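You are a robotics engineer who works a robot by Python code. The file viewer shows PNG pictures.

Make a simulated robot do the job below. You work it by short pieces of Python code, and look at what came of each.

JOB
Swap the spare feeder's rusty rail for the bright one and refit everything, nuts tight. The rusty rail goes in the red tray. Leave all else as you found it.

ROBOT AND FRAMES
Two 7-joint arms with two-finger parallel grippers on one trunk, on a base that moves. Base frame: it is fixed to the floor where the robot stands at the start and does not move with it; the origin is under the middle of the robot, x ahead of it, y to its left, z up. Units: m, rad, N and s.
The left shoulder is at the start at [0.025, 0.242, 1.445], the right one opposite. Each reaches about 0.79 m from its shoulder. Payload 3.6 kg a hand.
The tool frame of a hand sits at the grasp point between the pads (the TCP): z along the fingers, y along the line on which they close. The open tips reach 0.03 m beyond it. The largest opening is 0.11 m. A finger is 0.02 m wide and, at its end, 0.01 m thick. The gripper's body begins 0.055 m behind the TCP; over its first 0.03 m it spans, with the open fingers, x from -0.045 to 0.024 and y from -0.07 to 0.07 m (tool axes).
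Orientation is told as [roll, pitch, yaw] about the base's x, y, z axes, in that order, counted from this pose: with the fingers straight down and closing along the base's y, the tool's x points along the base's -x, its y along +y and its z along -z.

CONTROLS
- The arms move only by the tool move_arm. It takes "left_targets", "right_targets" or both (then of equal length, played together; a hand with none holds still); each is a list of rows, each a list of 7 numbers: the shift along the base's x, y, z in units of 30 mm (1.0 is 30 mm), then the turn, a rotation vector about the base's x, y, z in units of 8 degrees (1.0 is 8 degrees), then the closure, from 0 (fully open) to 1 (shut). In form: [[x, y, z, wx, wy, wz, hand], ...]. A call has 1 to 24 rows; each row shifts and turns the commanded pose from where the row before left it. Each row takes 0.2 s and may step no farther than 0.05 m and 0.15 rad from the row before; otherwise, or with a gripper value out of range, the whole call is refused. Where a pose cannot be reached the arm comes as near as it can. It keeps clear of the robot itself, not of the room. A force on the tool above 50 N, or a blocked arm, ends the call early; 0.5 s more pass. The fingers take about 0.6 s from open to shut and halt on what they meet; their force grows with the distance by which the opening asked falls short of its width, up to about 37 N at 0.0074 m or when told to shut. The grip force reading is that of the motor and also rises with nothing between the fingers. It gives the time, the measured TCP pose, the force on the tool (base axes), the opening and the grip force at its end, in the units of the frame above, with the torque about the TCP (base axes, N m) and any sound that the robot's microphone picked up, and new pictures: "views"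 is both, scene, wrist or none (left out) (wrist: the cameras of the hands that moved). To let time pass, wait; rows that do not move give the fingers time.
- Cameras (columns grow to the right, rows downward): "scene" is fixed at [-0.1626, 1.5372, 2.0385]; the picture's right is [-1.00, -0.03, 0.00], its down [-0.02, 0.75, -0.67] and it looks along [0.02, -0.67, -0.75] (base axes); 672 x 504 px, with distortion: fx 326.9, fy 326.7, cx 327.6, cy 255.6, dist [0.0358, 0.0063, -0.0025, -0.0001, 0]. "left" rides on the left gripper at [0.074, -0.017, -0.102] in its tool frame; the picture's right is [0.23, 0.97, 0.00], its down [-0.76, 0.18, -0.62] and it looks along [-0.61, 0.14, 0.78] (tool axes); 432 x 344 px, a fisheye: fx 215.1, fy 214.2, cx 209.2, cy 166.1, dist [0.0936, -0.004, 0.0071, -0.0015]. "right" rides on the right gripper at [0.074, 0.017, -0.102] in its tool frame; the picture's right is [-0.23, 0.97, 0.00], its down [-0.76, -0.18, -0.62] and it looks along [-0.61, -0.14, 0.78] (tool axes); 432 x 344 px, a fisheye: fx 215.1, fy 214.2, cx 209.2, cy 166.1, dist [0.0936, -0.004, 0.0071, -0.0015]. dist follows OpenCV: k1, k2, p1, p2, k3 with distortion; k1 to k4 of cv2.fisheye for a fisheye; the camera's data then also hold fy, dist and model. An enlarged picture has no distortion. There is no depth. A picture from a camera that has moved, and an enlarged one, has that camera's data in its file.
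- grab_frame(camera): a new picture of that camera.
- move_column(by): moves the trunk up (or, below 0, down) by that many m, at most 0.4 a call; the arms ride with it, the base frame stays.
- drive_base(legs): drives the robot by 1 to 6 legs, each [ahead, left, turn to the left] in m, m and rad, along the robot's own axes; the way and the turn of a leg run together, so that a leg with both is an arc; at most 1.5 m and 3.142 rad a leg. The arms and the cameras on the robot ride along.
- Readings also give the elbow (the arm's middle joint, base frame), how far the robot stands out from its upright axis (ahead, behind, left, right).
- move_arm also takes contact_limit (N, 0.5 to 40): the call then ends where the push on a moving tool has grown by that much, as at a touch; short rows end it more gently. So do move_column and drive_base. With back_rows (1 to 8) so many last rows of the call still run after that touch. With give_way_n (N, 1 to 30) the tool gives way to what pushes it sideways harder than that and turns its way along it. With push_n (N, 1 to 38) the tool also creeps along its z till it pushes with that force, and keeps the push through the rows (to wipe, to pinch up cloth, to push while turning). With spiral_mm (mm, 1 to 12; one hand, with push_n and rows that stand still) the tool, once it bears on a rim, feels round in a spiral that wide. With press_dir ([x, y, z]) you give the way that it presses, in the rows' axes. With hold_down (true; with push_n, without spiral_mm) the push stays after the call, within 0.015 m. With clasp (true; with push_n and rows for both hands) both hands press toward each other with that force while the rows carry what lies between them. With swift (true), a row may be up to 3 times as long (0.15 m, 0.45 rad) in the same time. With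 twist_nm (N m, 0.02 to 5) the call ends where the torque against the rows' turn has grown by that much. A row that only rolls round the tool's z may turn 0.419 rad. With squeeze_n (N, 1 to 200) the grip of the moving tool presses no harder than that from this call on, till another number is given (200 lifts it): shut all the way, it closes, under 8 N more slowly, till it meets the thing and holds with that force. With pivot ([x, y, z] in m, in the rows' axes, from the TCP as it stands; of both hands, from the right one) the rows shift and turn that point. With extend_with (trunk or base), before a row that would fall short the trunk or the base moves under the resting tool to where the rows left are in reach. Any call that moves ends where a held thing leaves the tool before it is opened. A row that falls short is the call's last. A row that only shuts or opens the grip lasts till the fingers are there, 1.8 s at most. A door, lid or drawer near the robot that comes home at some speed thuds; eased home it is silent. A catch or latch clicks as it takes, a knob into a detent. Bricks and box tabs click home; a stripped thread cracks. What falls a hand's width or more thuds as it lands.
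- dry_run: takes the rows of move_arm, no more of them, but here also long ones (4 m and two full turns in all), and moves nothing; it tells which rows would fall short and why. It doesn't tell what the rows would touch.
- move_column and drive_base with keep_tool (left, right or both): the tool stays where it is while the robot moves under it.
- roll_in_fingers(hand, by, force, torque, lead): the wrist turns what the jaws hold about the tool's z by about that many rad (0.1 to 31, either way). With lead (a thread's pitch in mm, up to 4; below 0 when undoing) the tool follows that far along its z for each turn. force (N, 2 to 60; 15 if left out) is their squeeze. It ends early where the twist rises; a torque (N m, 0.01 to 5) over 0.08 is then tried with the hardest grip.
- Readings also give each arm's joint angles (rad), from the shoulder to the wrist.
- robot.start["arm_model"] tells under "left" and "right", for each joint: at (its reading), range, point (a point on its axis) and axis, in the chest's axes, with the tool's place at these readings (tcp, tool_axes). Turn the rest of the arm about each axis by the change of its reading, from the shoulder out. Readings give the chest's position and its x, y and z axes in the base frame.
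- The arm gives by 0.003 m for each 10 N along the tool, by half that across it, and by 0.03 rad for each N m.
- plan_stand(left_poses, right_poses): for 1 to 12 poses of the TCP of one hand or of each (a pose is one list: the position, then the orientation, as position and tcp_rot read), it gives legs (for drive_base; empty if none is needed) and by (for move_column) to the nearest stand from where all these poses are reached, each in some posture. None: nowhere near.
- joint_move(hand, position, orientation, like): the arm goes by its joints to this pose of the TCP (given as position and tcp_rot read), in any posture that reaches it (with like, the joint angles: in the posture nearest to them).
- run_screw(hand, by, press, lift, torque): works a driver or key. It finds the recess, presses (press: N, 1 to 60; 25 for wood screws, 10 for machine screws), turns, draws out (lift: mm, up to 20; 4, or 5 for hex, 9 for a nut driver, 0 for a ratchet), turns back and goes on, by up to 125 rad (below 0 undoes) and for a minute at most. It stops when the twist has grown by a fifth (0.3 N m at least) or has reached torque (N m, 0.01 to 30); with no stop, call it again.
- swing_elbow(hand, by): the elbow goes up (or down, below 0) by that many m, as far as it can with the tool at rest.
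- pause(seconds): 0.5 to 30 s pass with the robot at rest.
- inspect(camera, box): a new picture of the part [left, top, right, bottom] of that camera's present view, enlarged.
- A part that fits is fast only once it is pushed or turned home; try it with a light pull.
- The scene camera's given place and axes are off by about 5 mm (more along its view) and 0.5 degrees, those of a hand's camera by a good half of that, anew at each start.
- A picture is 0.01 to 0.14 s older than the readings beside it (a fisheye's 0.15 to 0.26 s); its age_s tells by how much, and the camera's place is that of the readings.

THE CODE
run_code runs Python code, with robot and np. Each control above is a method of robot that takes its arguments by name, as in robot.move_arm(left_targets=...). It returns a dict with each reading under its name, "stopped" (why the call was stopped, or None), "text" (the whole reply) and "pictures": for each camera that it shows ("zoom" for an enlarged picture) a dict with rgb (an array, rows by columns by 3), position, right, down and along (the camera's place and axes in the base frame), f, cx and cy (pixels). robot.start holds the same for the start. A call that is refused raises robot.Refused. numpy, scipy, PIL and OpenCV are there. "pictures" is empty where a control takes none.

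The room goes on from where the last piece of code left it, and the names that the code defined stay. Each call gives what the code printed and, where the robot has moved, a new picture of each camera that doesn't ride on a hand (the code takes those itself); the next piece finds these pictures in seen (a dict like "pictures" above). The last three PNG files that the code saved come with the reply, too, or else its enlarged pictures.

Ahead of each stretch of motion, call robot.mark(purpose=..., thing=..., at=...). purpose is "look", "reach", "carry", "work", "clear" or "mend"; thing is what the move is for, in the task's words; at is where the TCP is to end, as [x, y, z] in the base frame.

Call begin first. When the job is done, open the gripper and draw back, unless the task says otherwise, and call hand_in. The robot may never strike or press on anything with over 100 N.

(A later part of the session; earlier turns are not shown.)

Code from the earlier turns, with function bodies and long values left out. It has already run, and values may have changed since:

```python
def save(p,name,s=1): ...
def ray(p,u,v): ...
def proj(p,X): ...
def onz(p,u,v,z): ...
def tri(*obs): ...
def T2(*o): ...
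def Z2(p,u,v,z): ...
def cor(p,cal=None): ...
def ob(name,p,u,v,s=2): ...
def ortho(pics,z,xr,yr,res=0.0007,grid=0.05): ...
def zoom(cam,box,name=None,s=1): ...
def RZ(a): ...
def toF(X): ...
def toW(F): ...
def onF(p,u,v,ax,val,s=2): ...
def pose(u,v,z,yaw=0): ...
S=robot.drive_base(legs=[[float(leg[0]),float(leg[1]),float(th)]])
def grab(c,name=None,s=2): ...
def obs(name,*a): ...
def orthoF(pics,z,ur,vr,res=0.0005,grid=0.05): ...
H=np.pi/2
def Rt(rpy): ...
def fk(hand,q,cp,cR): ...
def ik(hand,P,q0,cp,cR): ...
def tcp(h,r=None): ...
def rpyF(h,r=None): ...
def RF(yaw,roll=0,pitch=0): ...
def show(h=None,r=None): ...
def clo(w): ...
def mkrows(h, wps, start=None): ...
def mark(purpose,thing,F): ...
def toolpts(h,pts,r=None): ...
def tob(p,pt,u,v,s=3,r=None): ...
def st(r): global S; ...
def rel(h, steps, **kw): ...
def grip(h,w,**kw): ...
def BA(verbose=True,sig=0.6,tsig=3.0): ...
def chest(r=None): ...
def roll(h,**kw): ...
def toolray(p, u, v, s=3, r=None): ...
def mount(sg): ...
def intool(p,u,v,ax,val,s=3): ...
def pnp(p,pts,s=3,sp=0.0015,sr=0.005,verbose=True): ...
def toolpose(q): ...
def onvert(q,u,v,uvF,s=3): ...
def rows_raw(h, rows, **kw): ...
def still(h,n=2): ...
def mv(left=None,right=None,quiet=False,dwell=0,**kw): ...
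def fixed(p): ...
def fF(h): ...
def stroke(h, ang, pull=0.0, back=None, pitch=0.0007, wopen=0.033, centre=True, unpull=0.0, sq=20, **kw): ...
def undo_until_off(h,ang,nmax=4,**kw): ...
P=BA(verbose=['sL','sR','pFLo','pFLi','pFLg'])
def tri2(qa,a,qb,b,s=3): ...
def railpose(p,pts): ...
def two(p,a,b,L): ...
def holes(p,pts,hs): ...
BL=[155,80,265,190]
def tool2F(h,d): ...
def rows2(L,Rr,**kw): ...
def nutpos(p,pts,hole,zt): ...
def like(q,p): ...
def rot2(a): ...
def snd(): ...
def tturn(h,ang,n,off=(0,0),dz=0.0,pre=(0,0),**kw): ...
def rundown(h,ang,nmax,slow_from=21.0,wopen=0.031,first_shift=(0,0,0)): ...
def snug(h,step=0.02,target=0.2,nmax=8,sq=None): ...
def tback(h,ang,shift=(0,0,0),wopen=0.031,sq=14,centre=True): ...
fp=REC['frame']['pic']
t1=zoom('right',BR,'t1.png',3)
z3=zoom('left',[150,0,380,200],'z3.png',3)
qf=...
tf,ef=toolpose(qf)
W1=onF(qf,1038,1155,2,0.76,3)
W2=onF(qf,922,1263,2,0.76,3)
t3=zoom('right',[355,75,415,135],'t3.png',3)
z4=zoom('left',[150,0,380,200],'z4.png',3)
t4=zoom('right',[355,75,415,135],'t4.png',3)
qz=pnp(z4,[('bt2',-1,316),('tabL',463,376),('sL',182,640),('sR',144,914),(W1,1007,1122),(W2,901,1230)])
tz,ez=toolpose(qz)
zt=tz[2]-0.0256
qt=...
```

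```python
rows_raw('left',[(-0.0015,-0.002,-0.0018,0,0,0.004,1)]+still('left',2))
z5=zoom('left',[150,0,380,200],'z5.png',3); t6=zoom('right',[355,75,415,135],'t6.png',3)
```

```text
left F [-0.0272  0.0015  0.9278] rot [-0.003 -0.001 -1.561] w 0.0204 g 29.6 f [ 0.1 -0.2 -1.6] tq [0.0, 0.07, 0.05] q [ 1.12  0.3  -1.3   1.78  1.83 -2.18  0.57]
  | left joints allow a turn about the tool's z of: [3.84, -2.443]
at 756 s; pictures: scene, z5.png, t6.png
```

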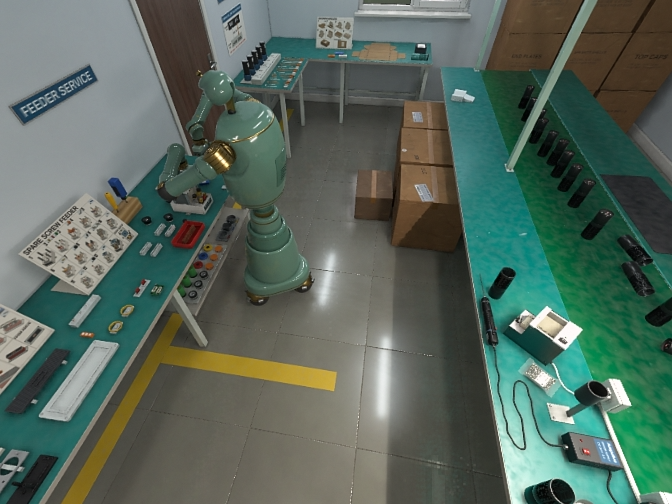

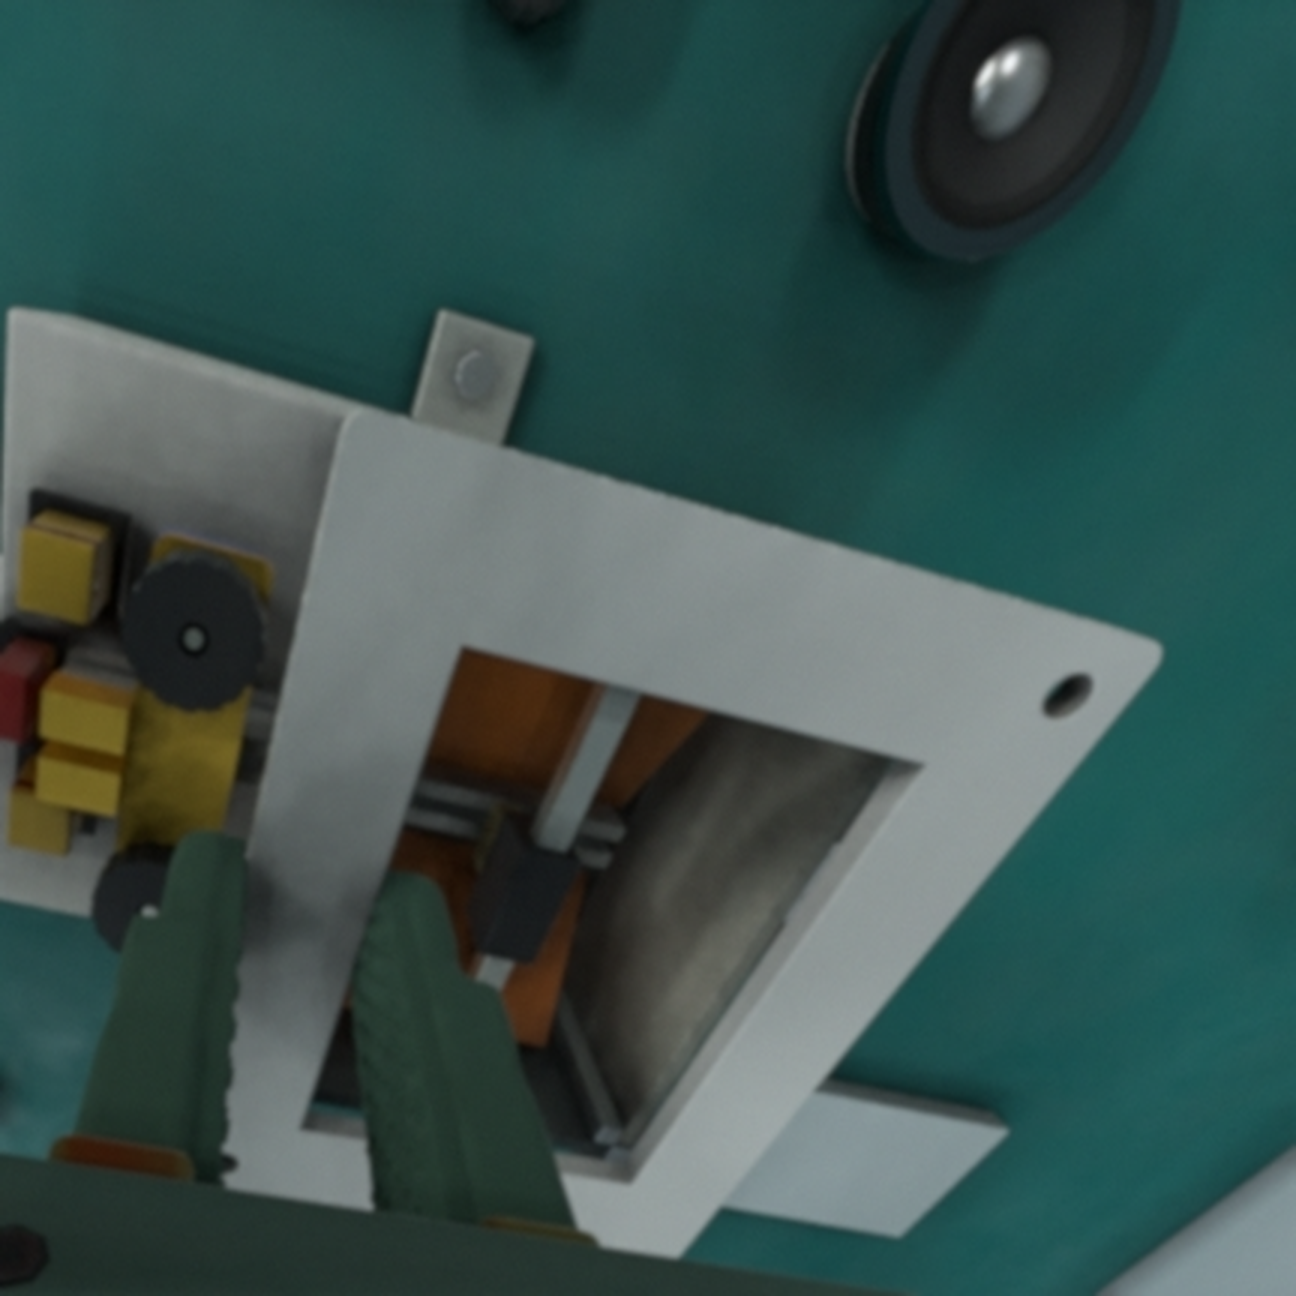

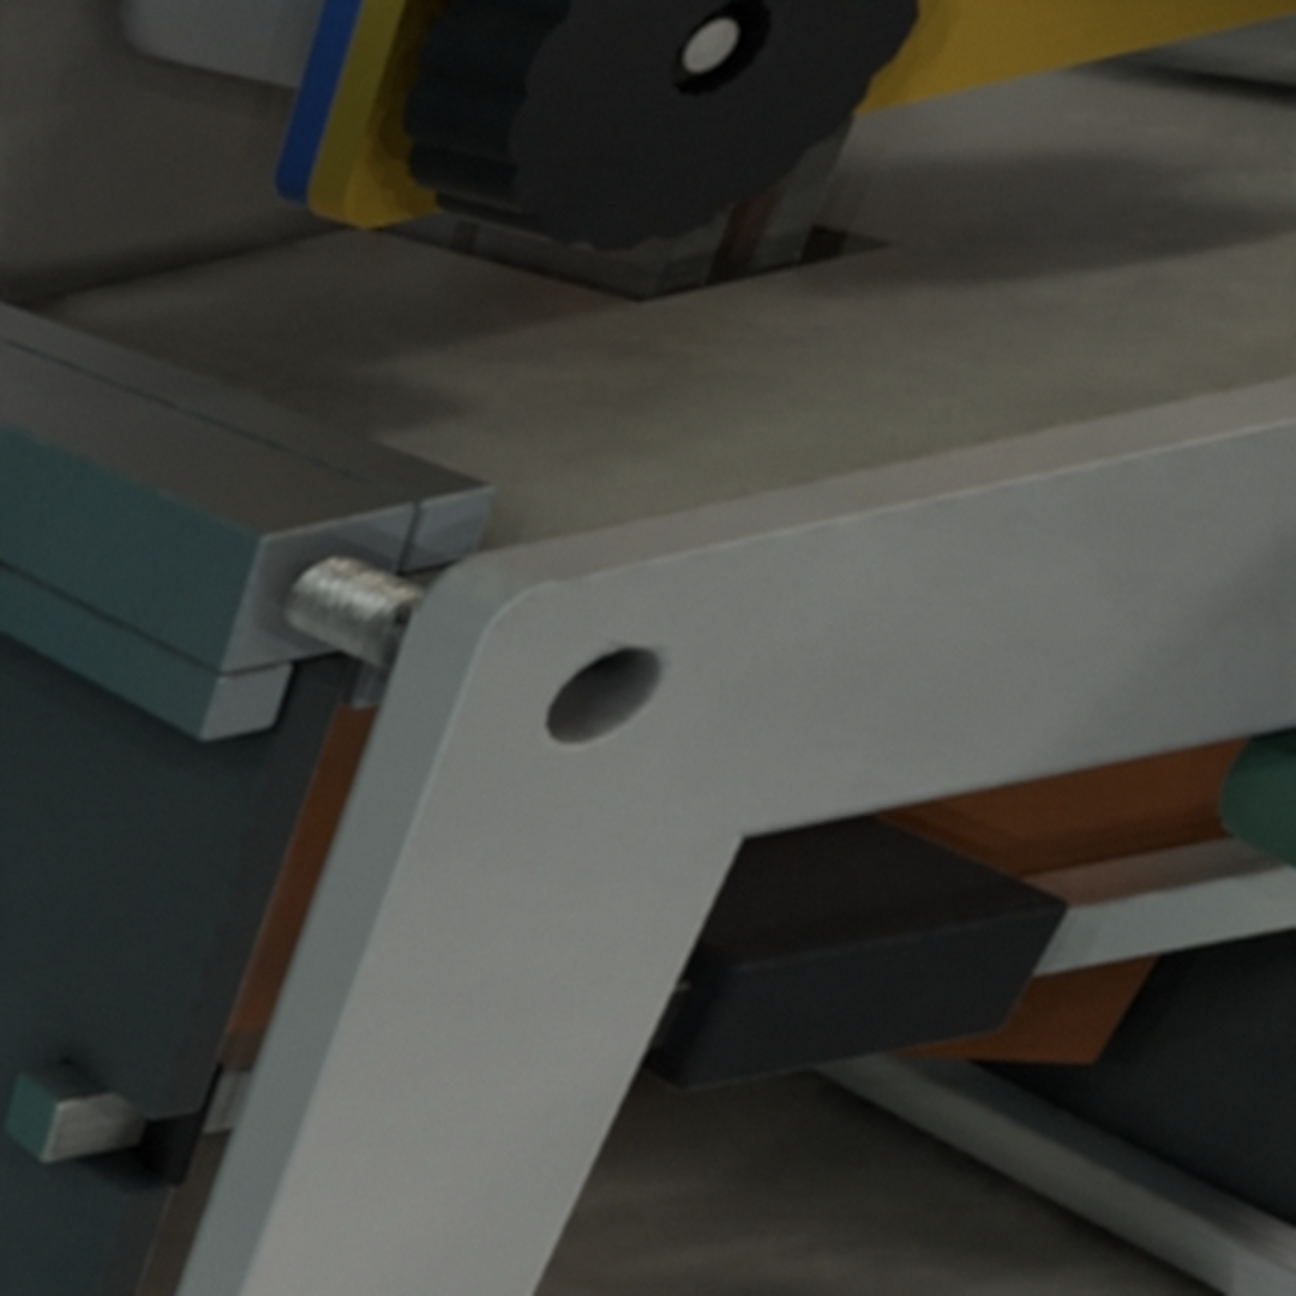

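```python
qz=pnp(z5,[('bt2',7,310),('tabL',475,374),('sL',193,638),('sR',150,914),(W1,1009,1130),(W2,901,1237)]); tz,ez=toolpose(qz); print(tz,ez)
zt=tz[2]-0.0256
print('holeB',np.round(onF(qz,1068,696,2,zt,3),4),'holeF',np.round(onF(qz,224,1164,2,zt,3),4))
print('opening',[np.round(onF(qz,*p,2,zt,3)[:2],4) for p in ((463,646),(924,765),(301,1127),(631,1184))])
print('tri holeF',tri2(qz,(224,1164),qt,(604,695)),'opFR',tri2(qz,(301,1127),qt,(743,837)))
print('ref holeB',np.round(onF(qf,1066,698,2,0.8855,3),4))
```

```text
pnp res [0.7 0.5 0.3 0.2 0.2 0.2] d [ 1.2 -1.1  3.2  0.5 -1.2  1. ]
[-0.0268 -0.0002  0.9269] [-0.0029  0.0007 -1.5669]
holeB [0.0665 0.0586 0.9013] holeF [-0.0286 -0.0574  0.9013]
opening [array([-0.0159,  0.0455]), array([0.0538, 0.0457]), array([-0.016 , -0.0439]), array([ 0.0536, -0.0437])]
tri holeF [-0.0288 -0.0558  0.9029] opFR [-0.0162 -0.0429  0.9025]
ref holeB [0.0665 0.057  0.8855]
at 756 s; pictures: none, as the robot has not moved
```

```python
rows_raw('left',[(0,-0.0011,-0.0005,0,0,-0.003,1)]+[(0,0,-0.0012,0,0,0,1)]*4+[(0,0,-0.002,0,0,0,1)]*7,contact_limit=2.5)
z6=zoom('left',[150,0,380,200],'z6.png',3); t7=zoom('right',[355,75,415,135],'t7.png',3)
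```

```text
left F [-0.0271 -0.0008  0.9261] rot [ 0.     0.002 -1.56 ] w 0.0204 g 29.7 f [ 2.4  0.  -1.5] tq [-0.02, 0.01, 0.07] q [ 1.12  0.29 -1.31  1.78  1.82 -2.18  0.58]
STOPPED stopped in row 5 (left hand): the force on the tool changed by as much as was asked; the commanded pose now lies on the row's line, as far along as the tool got
  | left joints allow a turn about the tool's z of: [3.84, -2.443]
  | stopped in row 5 (left hand): the force on the tool changed by as much as was asked; the commanded pose now lies on the row's line, as far along as the tool got
at 757 s; pictures: scene, z6.png, t7.png
```

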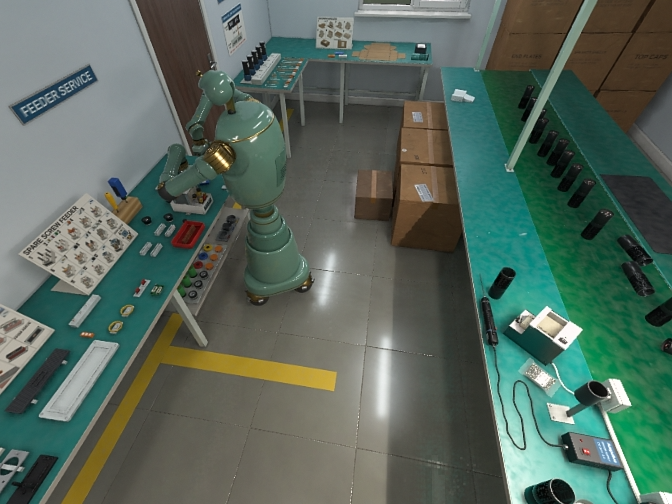

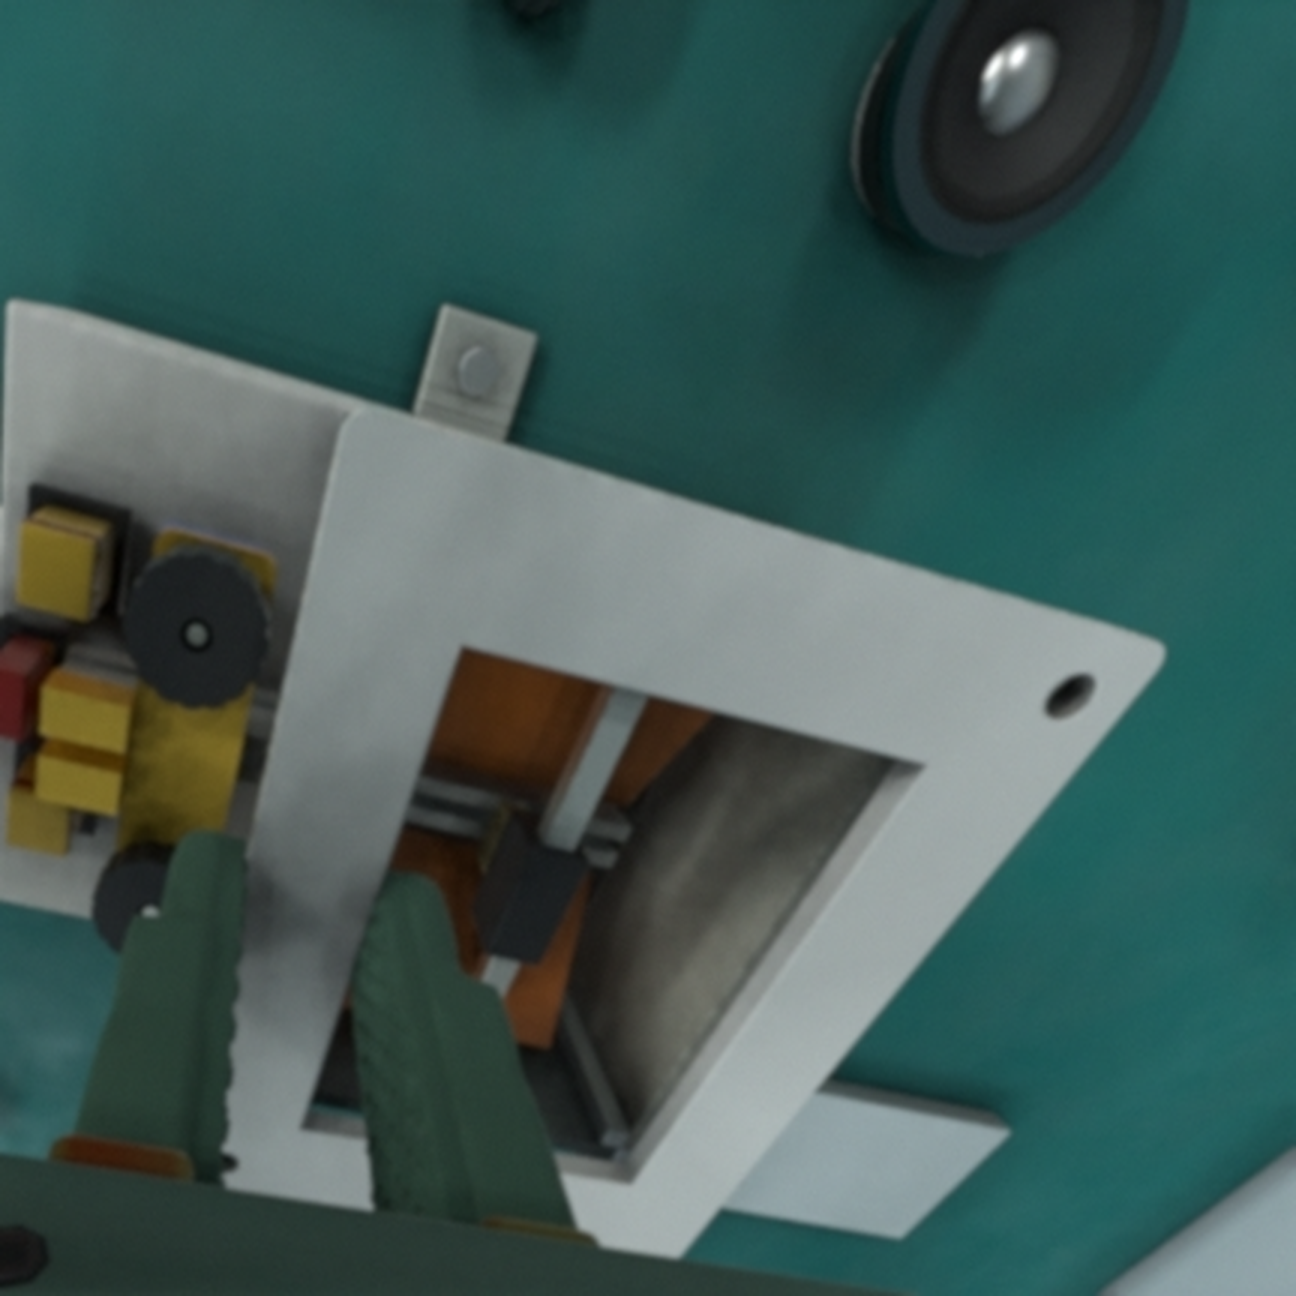

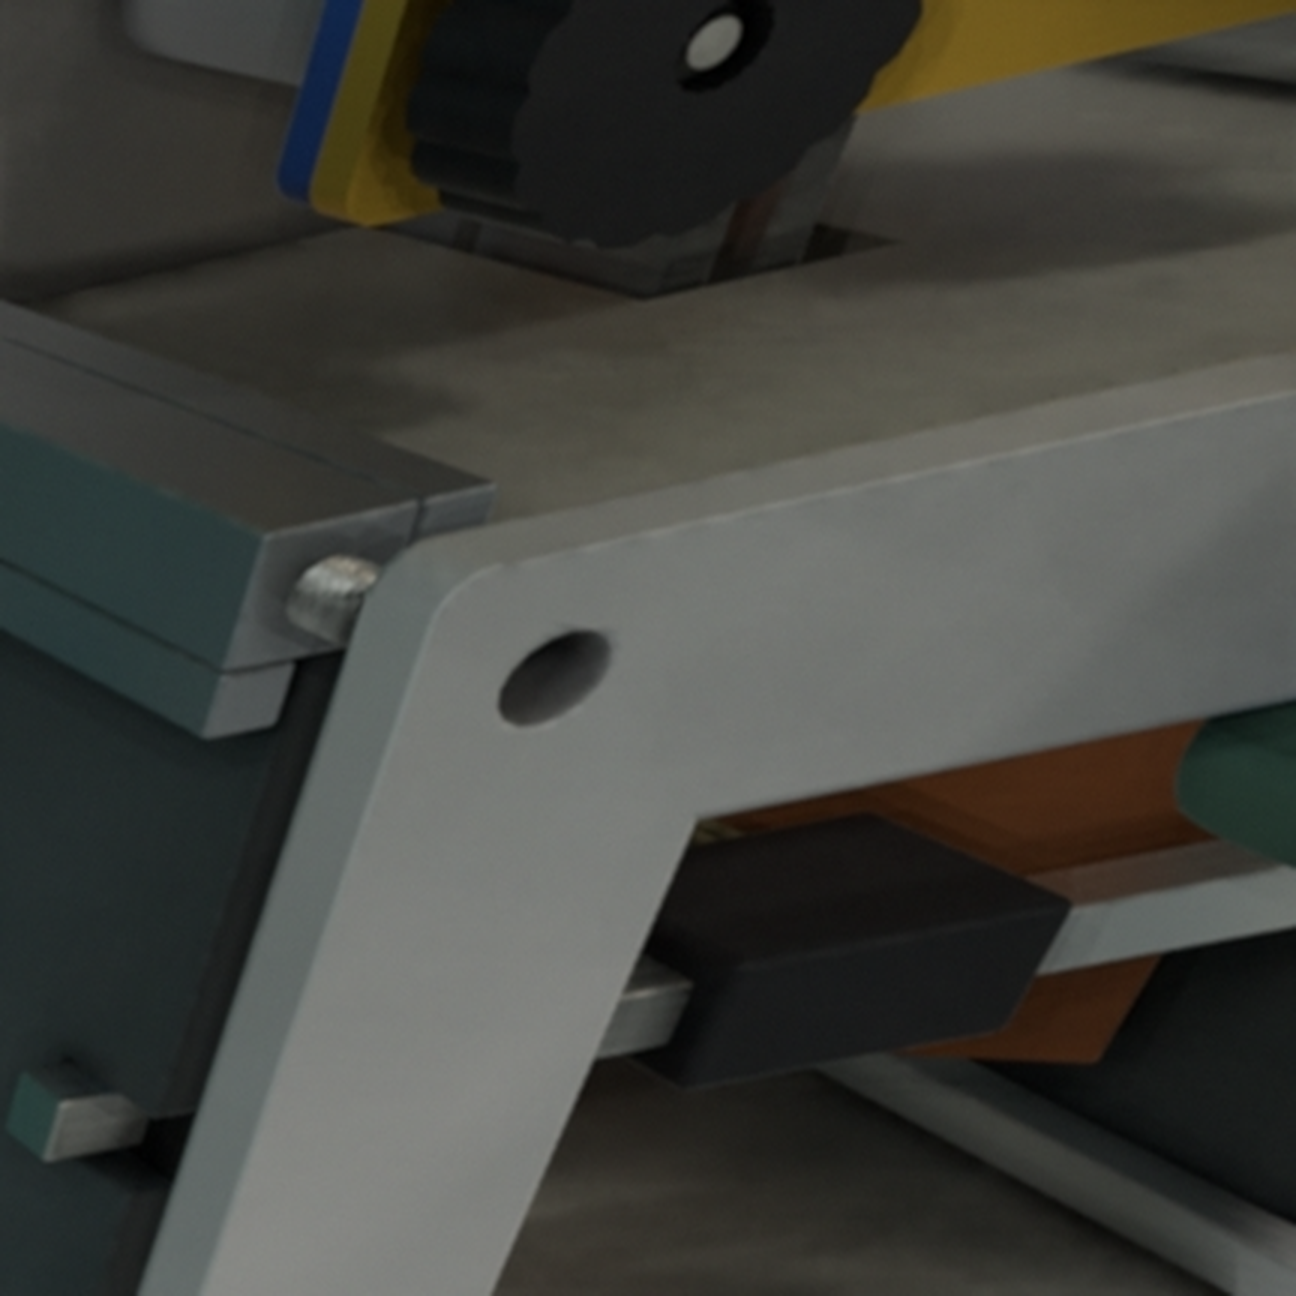

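```python
qz=pnp(z6,[('bt2',7,302),('tabL',478,370),('sL',197,635),('sR',151,915),(W1,1011,1132),(W2,902,1239)]); tz,ez=toolpose(qz); print(tz,ez)
zt=tz[2]-0.0256
print('holeB',np.round(onF(qz,1070,696,2,zt,3),4),'holeF',np.round(onF(qz,224,1164,2,zt,3),4))
print('opening',[np.round(onF(qz,*p,2,zt,3)[:2],4) for p in ((463,646),(925,765),(301,1127),(632,1184))])
qt2=pnp(t7,[('sR',714,42),((-0.0325,-0.0475,0.880),496,484),((-0.0326,-0.0620,0.880),263,537),((-0.0285,-0.0573,0.880),324,591)])
print('tri holeF',tri2(qz,(224,1164),qt2,(554,678)),'opFR',tri2(qz,(301,1127),qt2,(696,818)))
print(S['left_mean force'])
```

```text
pnp res [0.6 0.5 0.3 0.2 0.2 0.1] d [-0.  -3.9  3.1  0.3 -0.6  0.6]
[-0.0277 -0.0016  0.9245] [ 0.0021  0.0042 -1.5644]
holeB [0.0665 0.0574 0.8989] holeF [-0.0292 -0.0586  0.8989]
opening [array([-0.0168,  0.0441]), array([0.0535, 0.0445]), array([-0.0167, -0.0452]), array([ 0.0534, -0.0451])]
pnp res [1.3 2.7 1.3 2.8] d [-4.6 -1.2 -7.8  2.9 -0.1 -0.5]
tri holeF [-0.0292 -0.0571  0.9004] opFR [-0.0168 -0.0442  0.9001]
Traceback (most recent call last):
  File "code158", line 7, in <module>
    print(S['left_mean force'])
          ~^^^^^^^^^^^^^^^^^^^
KeyError: 'left_mean force'
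at 757 s; pictures: none, as the robot has not moved
```

```python
rows_raw('left',[(0.001,0,-0.0003,0,0,0,1)]+[(0,0,-0.0012,0,0,0,1)]*2+[(0,0,-0.002,0,0,0,1)]*8,contact_limit=4)
z7=zoom('left',[150,0,380,200],'z7.png',3); t8=zoom('right',[355,75,415,135],'t8.png',3)
```

```text
left F [-0.025  -0.0011  0.9114] rot [-0.003  0.003 -1.564] w 0.0204 g 29.7 f [-0.9 -0.  -0.3] tq [0.02, 0.07, -0.09] q [ 1.08  0.28 -1.3   1.75  1.77 -2.15  0.53]
STOPPED stopped in row 11 (left hand): the force on the tool changed by as much as was asked; the commanded pose now lies on the row's line, as far along as the tool got
  | left joints allow a turn about the tool's z of: [3.665, -2.443]
  | stopped in row 11 (left hand): the force on the tool changed by as much as was asked; the commanded pose now lies on the row's line, as far along as the tool got
at 760 s; pictures: scene, z7.png, t8.png
```

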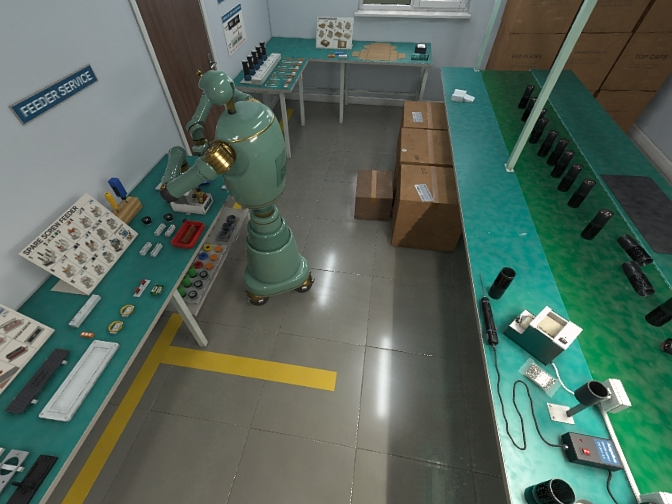

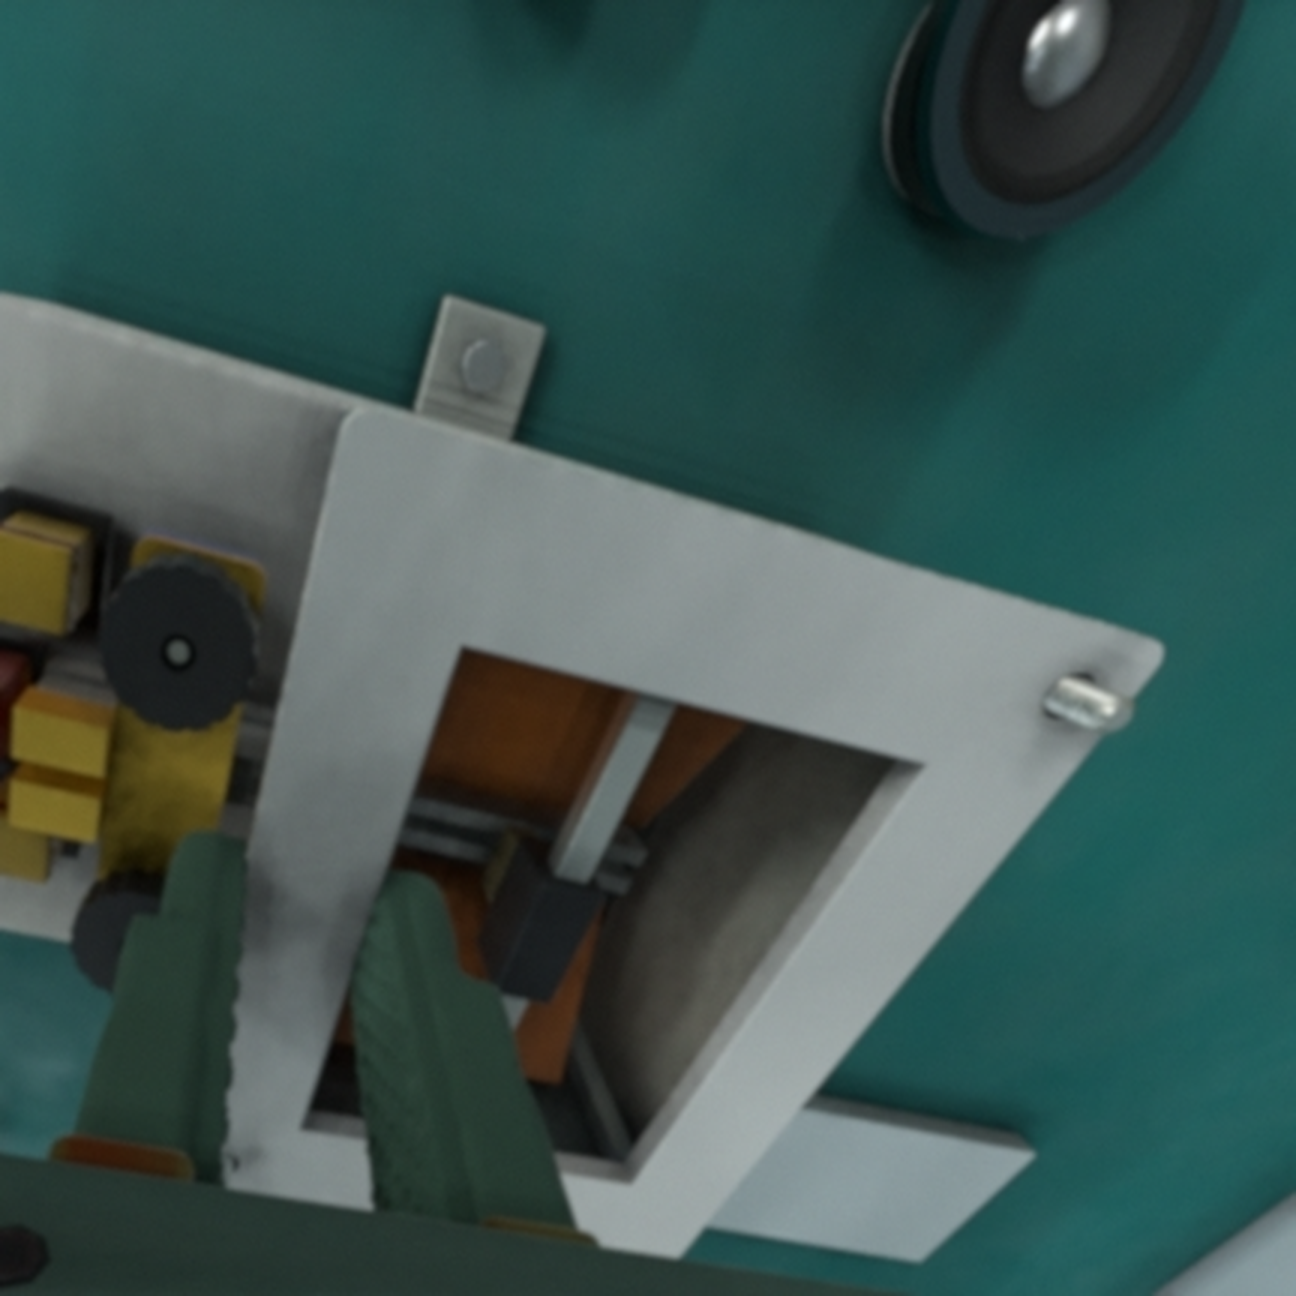

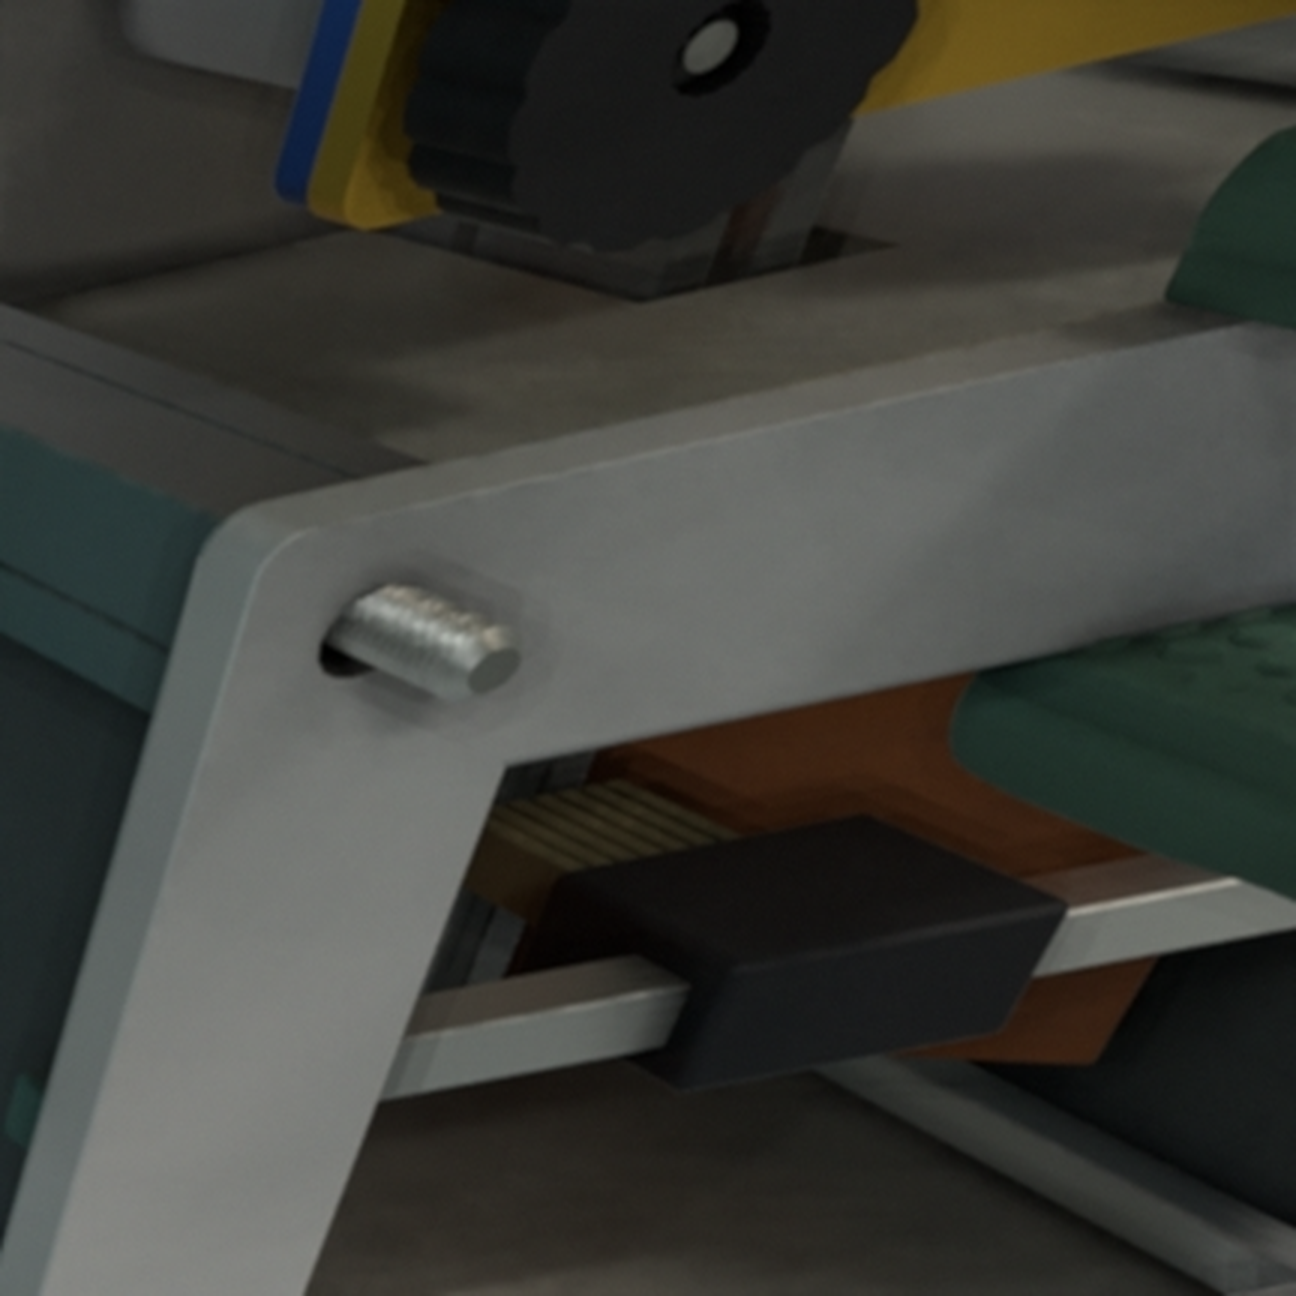

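```python
mark('clear','top frame',(-0.025,0,0.95))
grip('left',0.031)
NR=intool(t1,571,764,2,0.0215); print(NR)
yr=0.8; offR=np.array([-np.cos(yr),-np.sin(yr)])*NR[0]
tu,tv=-0.0285-offR[0],-0.0573-offR[1]
mark('carry','front top thumb nut',(tu,tv,0.923))
mv(left=[(None,None,0.945,None,None,0.02),(-0.014,0.1454,0.94,-H,0.033,0.035),(-0.014,0.1454,0.84,None,None,0.035),(-0.014,0.1454,0.805,None,None,0.018)],
   right=[(None,None,None,None,None)]*4+[(tu,tv-0.01,0.955,yr,None,0.03),(tu,tv,0.948,None,None,0.012),(tu,tv,0.937,None,None,0.006)],dwell=2)
u0=zoom('right',[110,30,310,200],'u0.png',3)
u1=zoom('left',BL,'u1.png',3)
u2=zoom('right',[175,105,235,165],'u2.png',3)
```

```text
left F [-0.0255 -0.0007  0.9111] rot [-0.003  0.003 -1.564] w 0.0316 g 0.0 f [0.1 0.9 0.1] tq [0.01, 0.05, -0.03] q [ 1.08  0.29 -1.3   1.75  1.77 -2.15  0.53]
  | left joints allow a turn about the tool's z of: [3.665, -2.443]
[-0.0015  0.0004  0.0215]
left F [-0.0129  0.1458  0.8049] rot [ 0.001 -0.003 -1.576] w 0.0323 g 0.1 f [0.4 0.6 0.1] tq [0.0, 0.0, 0.02] q [ 0.77  0.61 -1.13  1.71  1.42 -1.83 -0.04]
right F [-0.0283 -0.058   0.9351] rot [0.004 0.    0.8  ] w 0.0233 g 29.2 f [0.5 0.2 0.6] tq [0.02, 0.05, -0.02] q [ 1.83  0.2  -2.11  1.8  -1.86  1.23 -2.74]
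  | left joints allow a turn about the tool's z of: [2.967, -3.491]
  | right joints allow a turn about the tool's z of: [6.283, -0.175]
at 764 s; pictures: scene, u0.png, u1.png, u2.png
```

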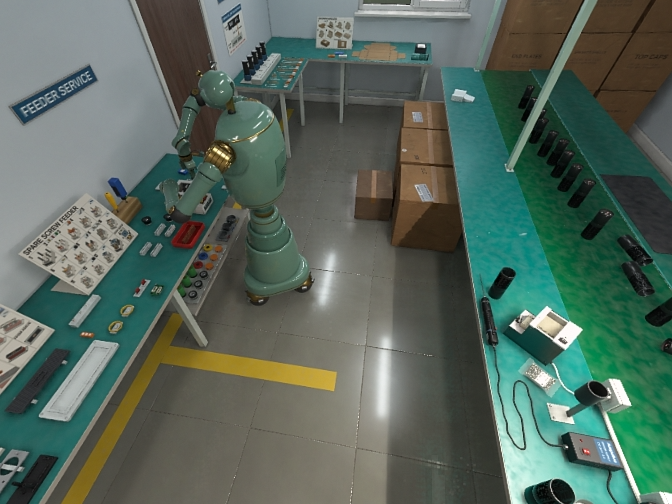

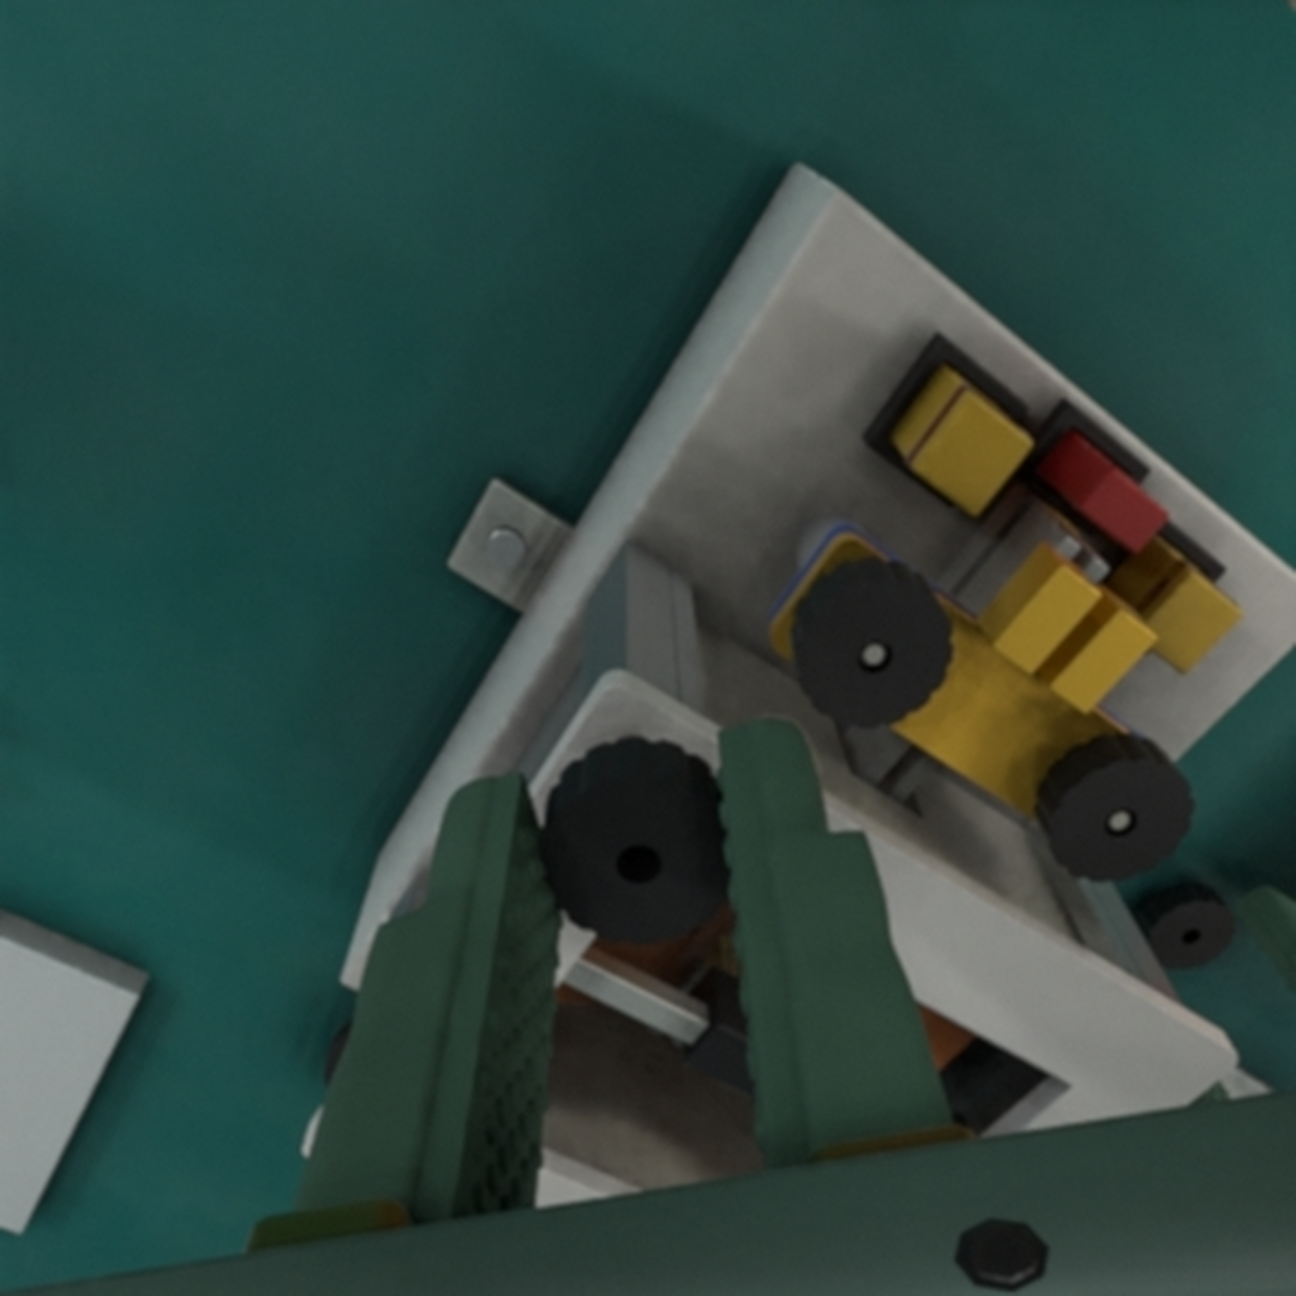

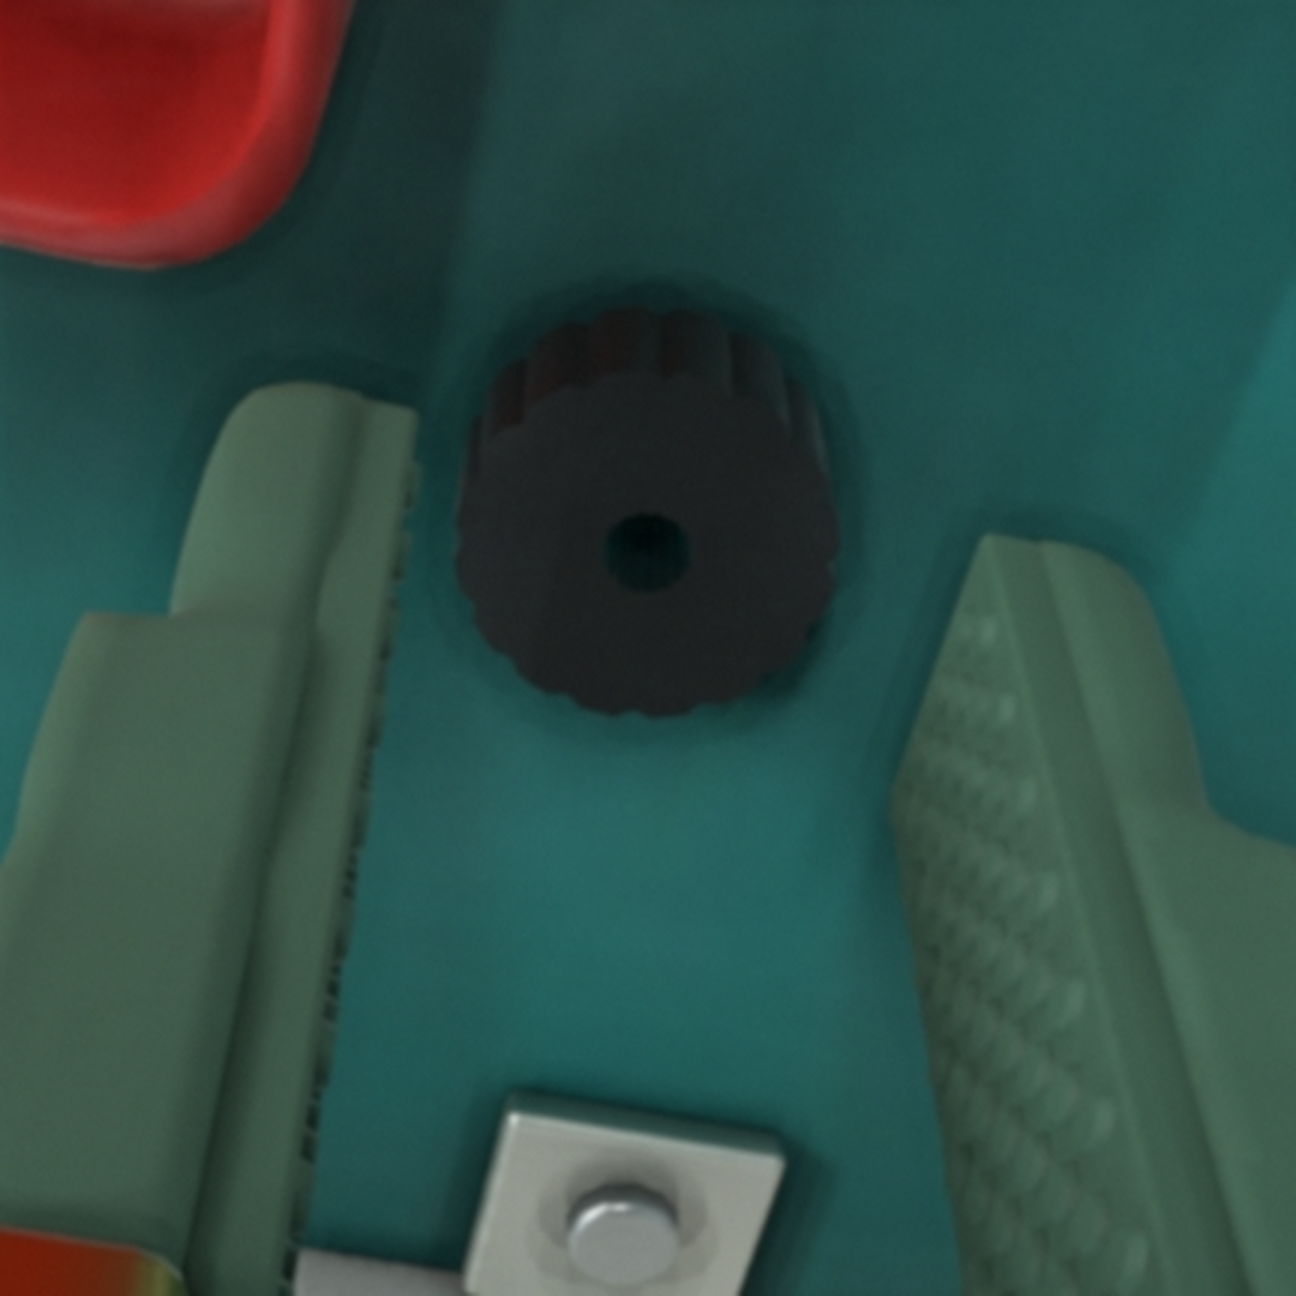

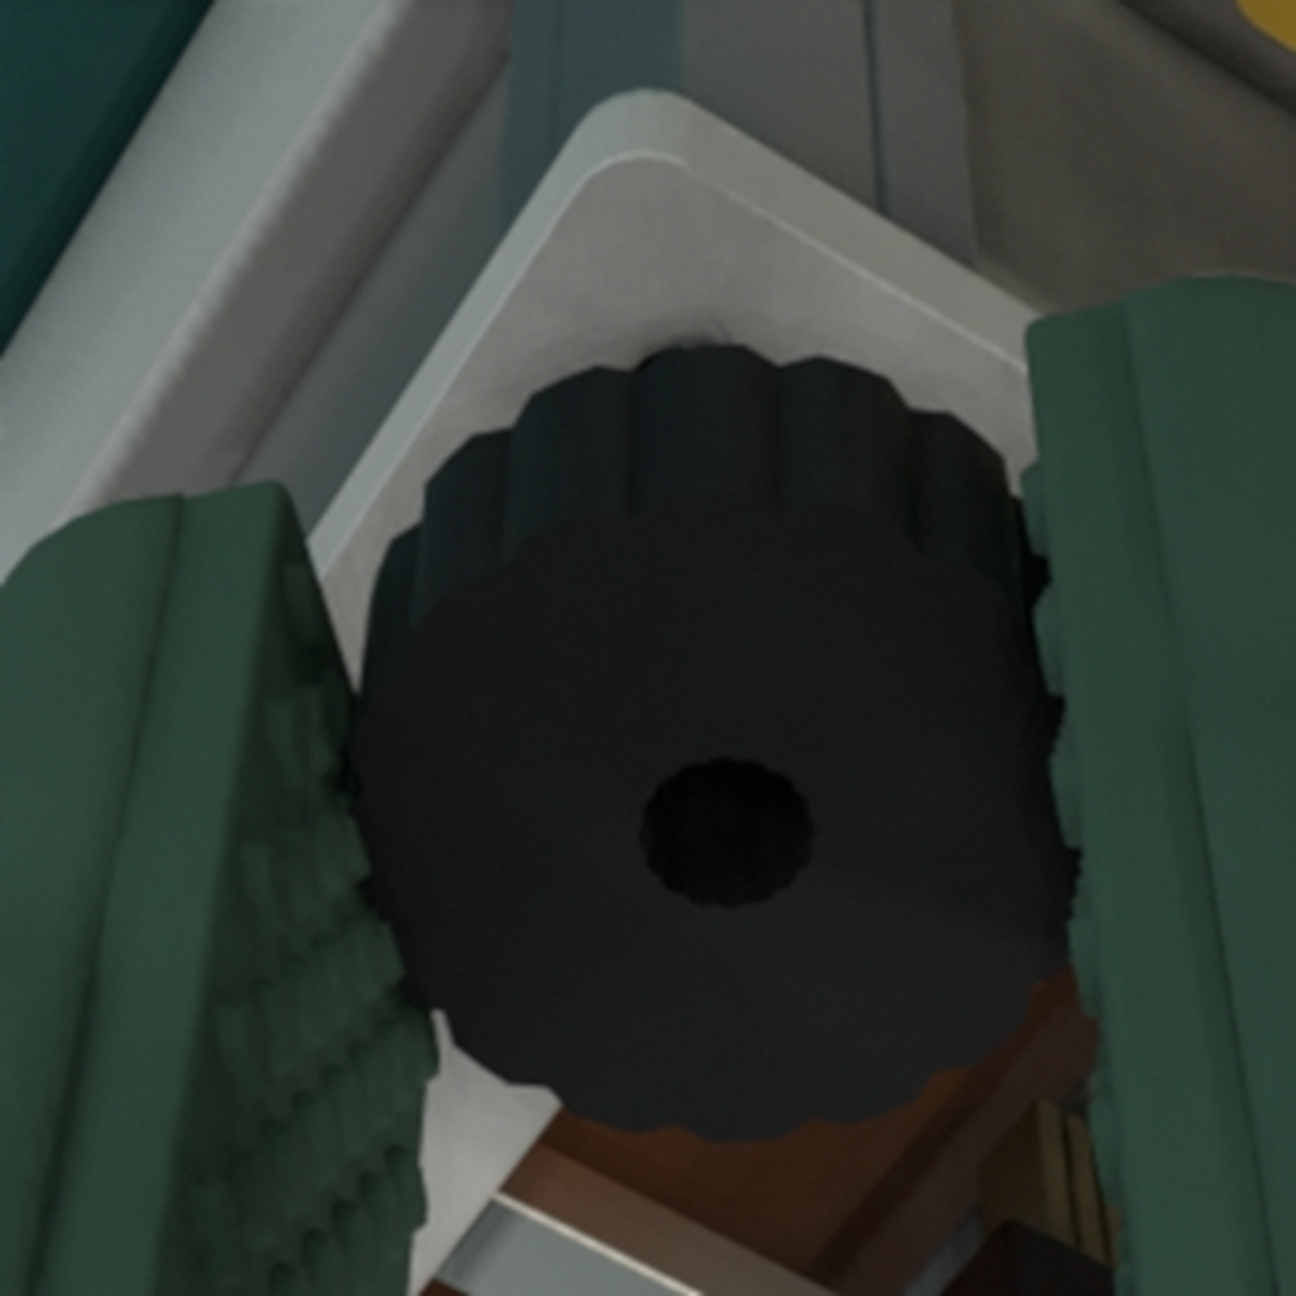

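```python
q,c=nutpos(u0,[('bb',798,163),('bt',836,187),('sR',874,655),('sL',1120,821),('tabR',506,547),('tabRc',495,478),('pfR',688,580)],(639,863),0.0215)
print(toF(P['studF']),toF(P['nF']))
n=intool(u1,647,552,2,0.8049-0.7634); print(n)
```

```text
pnp res [0.4 0.3 0.3 0.2 0.  0.5 0.9] d [-0.5  0.2 -0.6  0.1  0.8  1. ]
tool [-0.029  -0.0583  0.9366] [ 0.002  -0.      0.8025]
nut top [-0.0285 -0.057   0.9151]
[-0.0287 -0.0573  0.8946] [-0.0282 -0.0575  0.8994]
[-0.0014 -0.0006  0.0415]
at 764 s; pictures: none, as the robot has not moved
```

```python
rows_raw('right',[(0,-0.0003,-0.002,0,0,0,1)]+[(0,0,-0.002,0,0,0,1)]*8,contact_limit=3)
u3=zoom('right',[175,105,235,165],'u3.png',3)
mark('reach','rear top thumb nut',(-0.014,0.1445,0.785))
o=clo(0.032)
rows_raw('left',[(n[1]-0.0005,n[0],-0.007,0,0.002,0,o),(0,0,-0.007,0,0,0,o),(0,0,-0.006,0,0,0,o),(0,0,0,0,0,0,o)]+[(0,0,0,0,0,0,1)]*3,squeeze_n=15)
u4=zoom('left',BL,'u4.png',3)
```

```text
right F [-0.0292 -0.0587  0.9309] rot [0.005 0.    0.8  ] w 0.0233 g 29.0 f [-0.5 -0.3  0.1] tq [0.01, -0.06, 0.02] q [ 1.82  0.19 -2.11  1.79 -1.87  1.22 -2.74]
STOPPED stopped in row 5 (right hand): the force on the tool changed by as much as was asked; the commanded pose now lies on the row's line, as far along as the tool got
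  | right joints allow a turn about the tool's z of: [6.283, -0.175]
  | stopped in row 5 (right hand): the force on the tool changed by as much as was asked; the commanded pose now lies on the row's line, as far along as the tool got
left F [-0.0157  0.1436  0.7846] rot [ 0.    -0.003 -1.572] w 0.0242 g 12.9 f [ 1.2 -0.6 -0.1] tq [0.0, -0.02, 0.0] q [ 0.74  0.59 -1.14  1.66  1.37 -1.78 -0.08]
  | left joints allow a turn about the tool's z of: [2.967, -3.142]
at 768 s; pictures: scene, u3.png, u4.png
```

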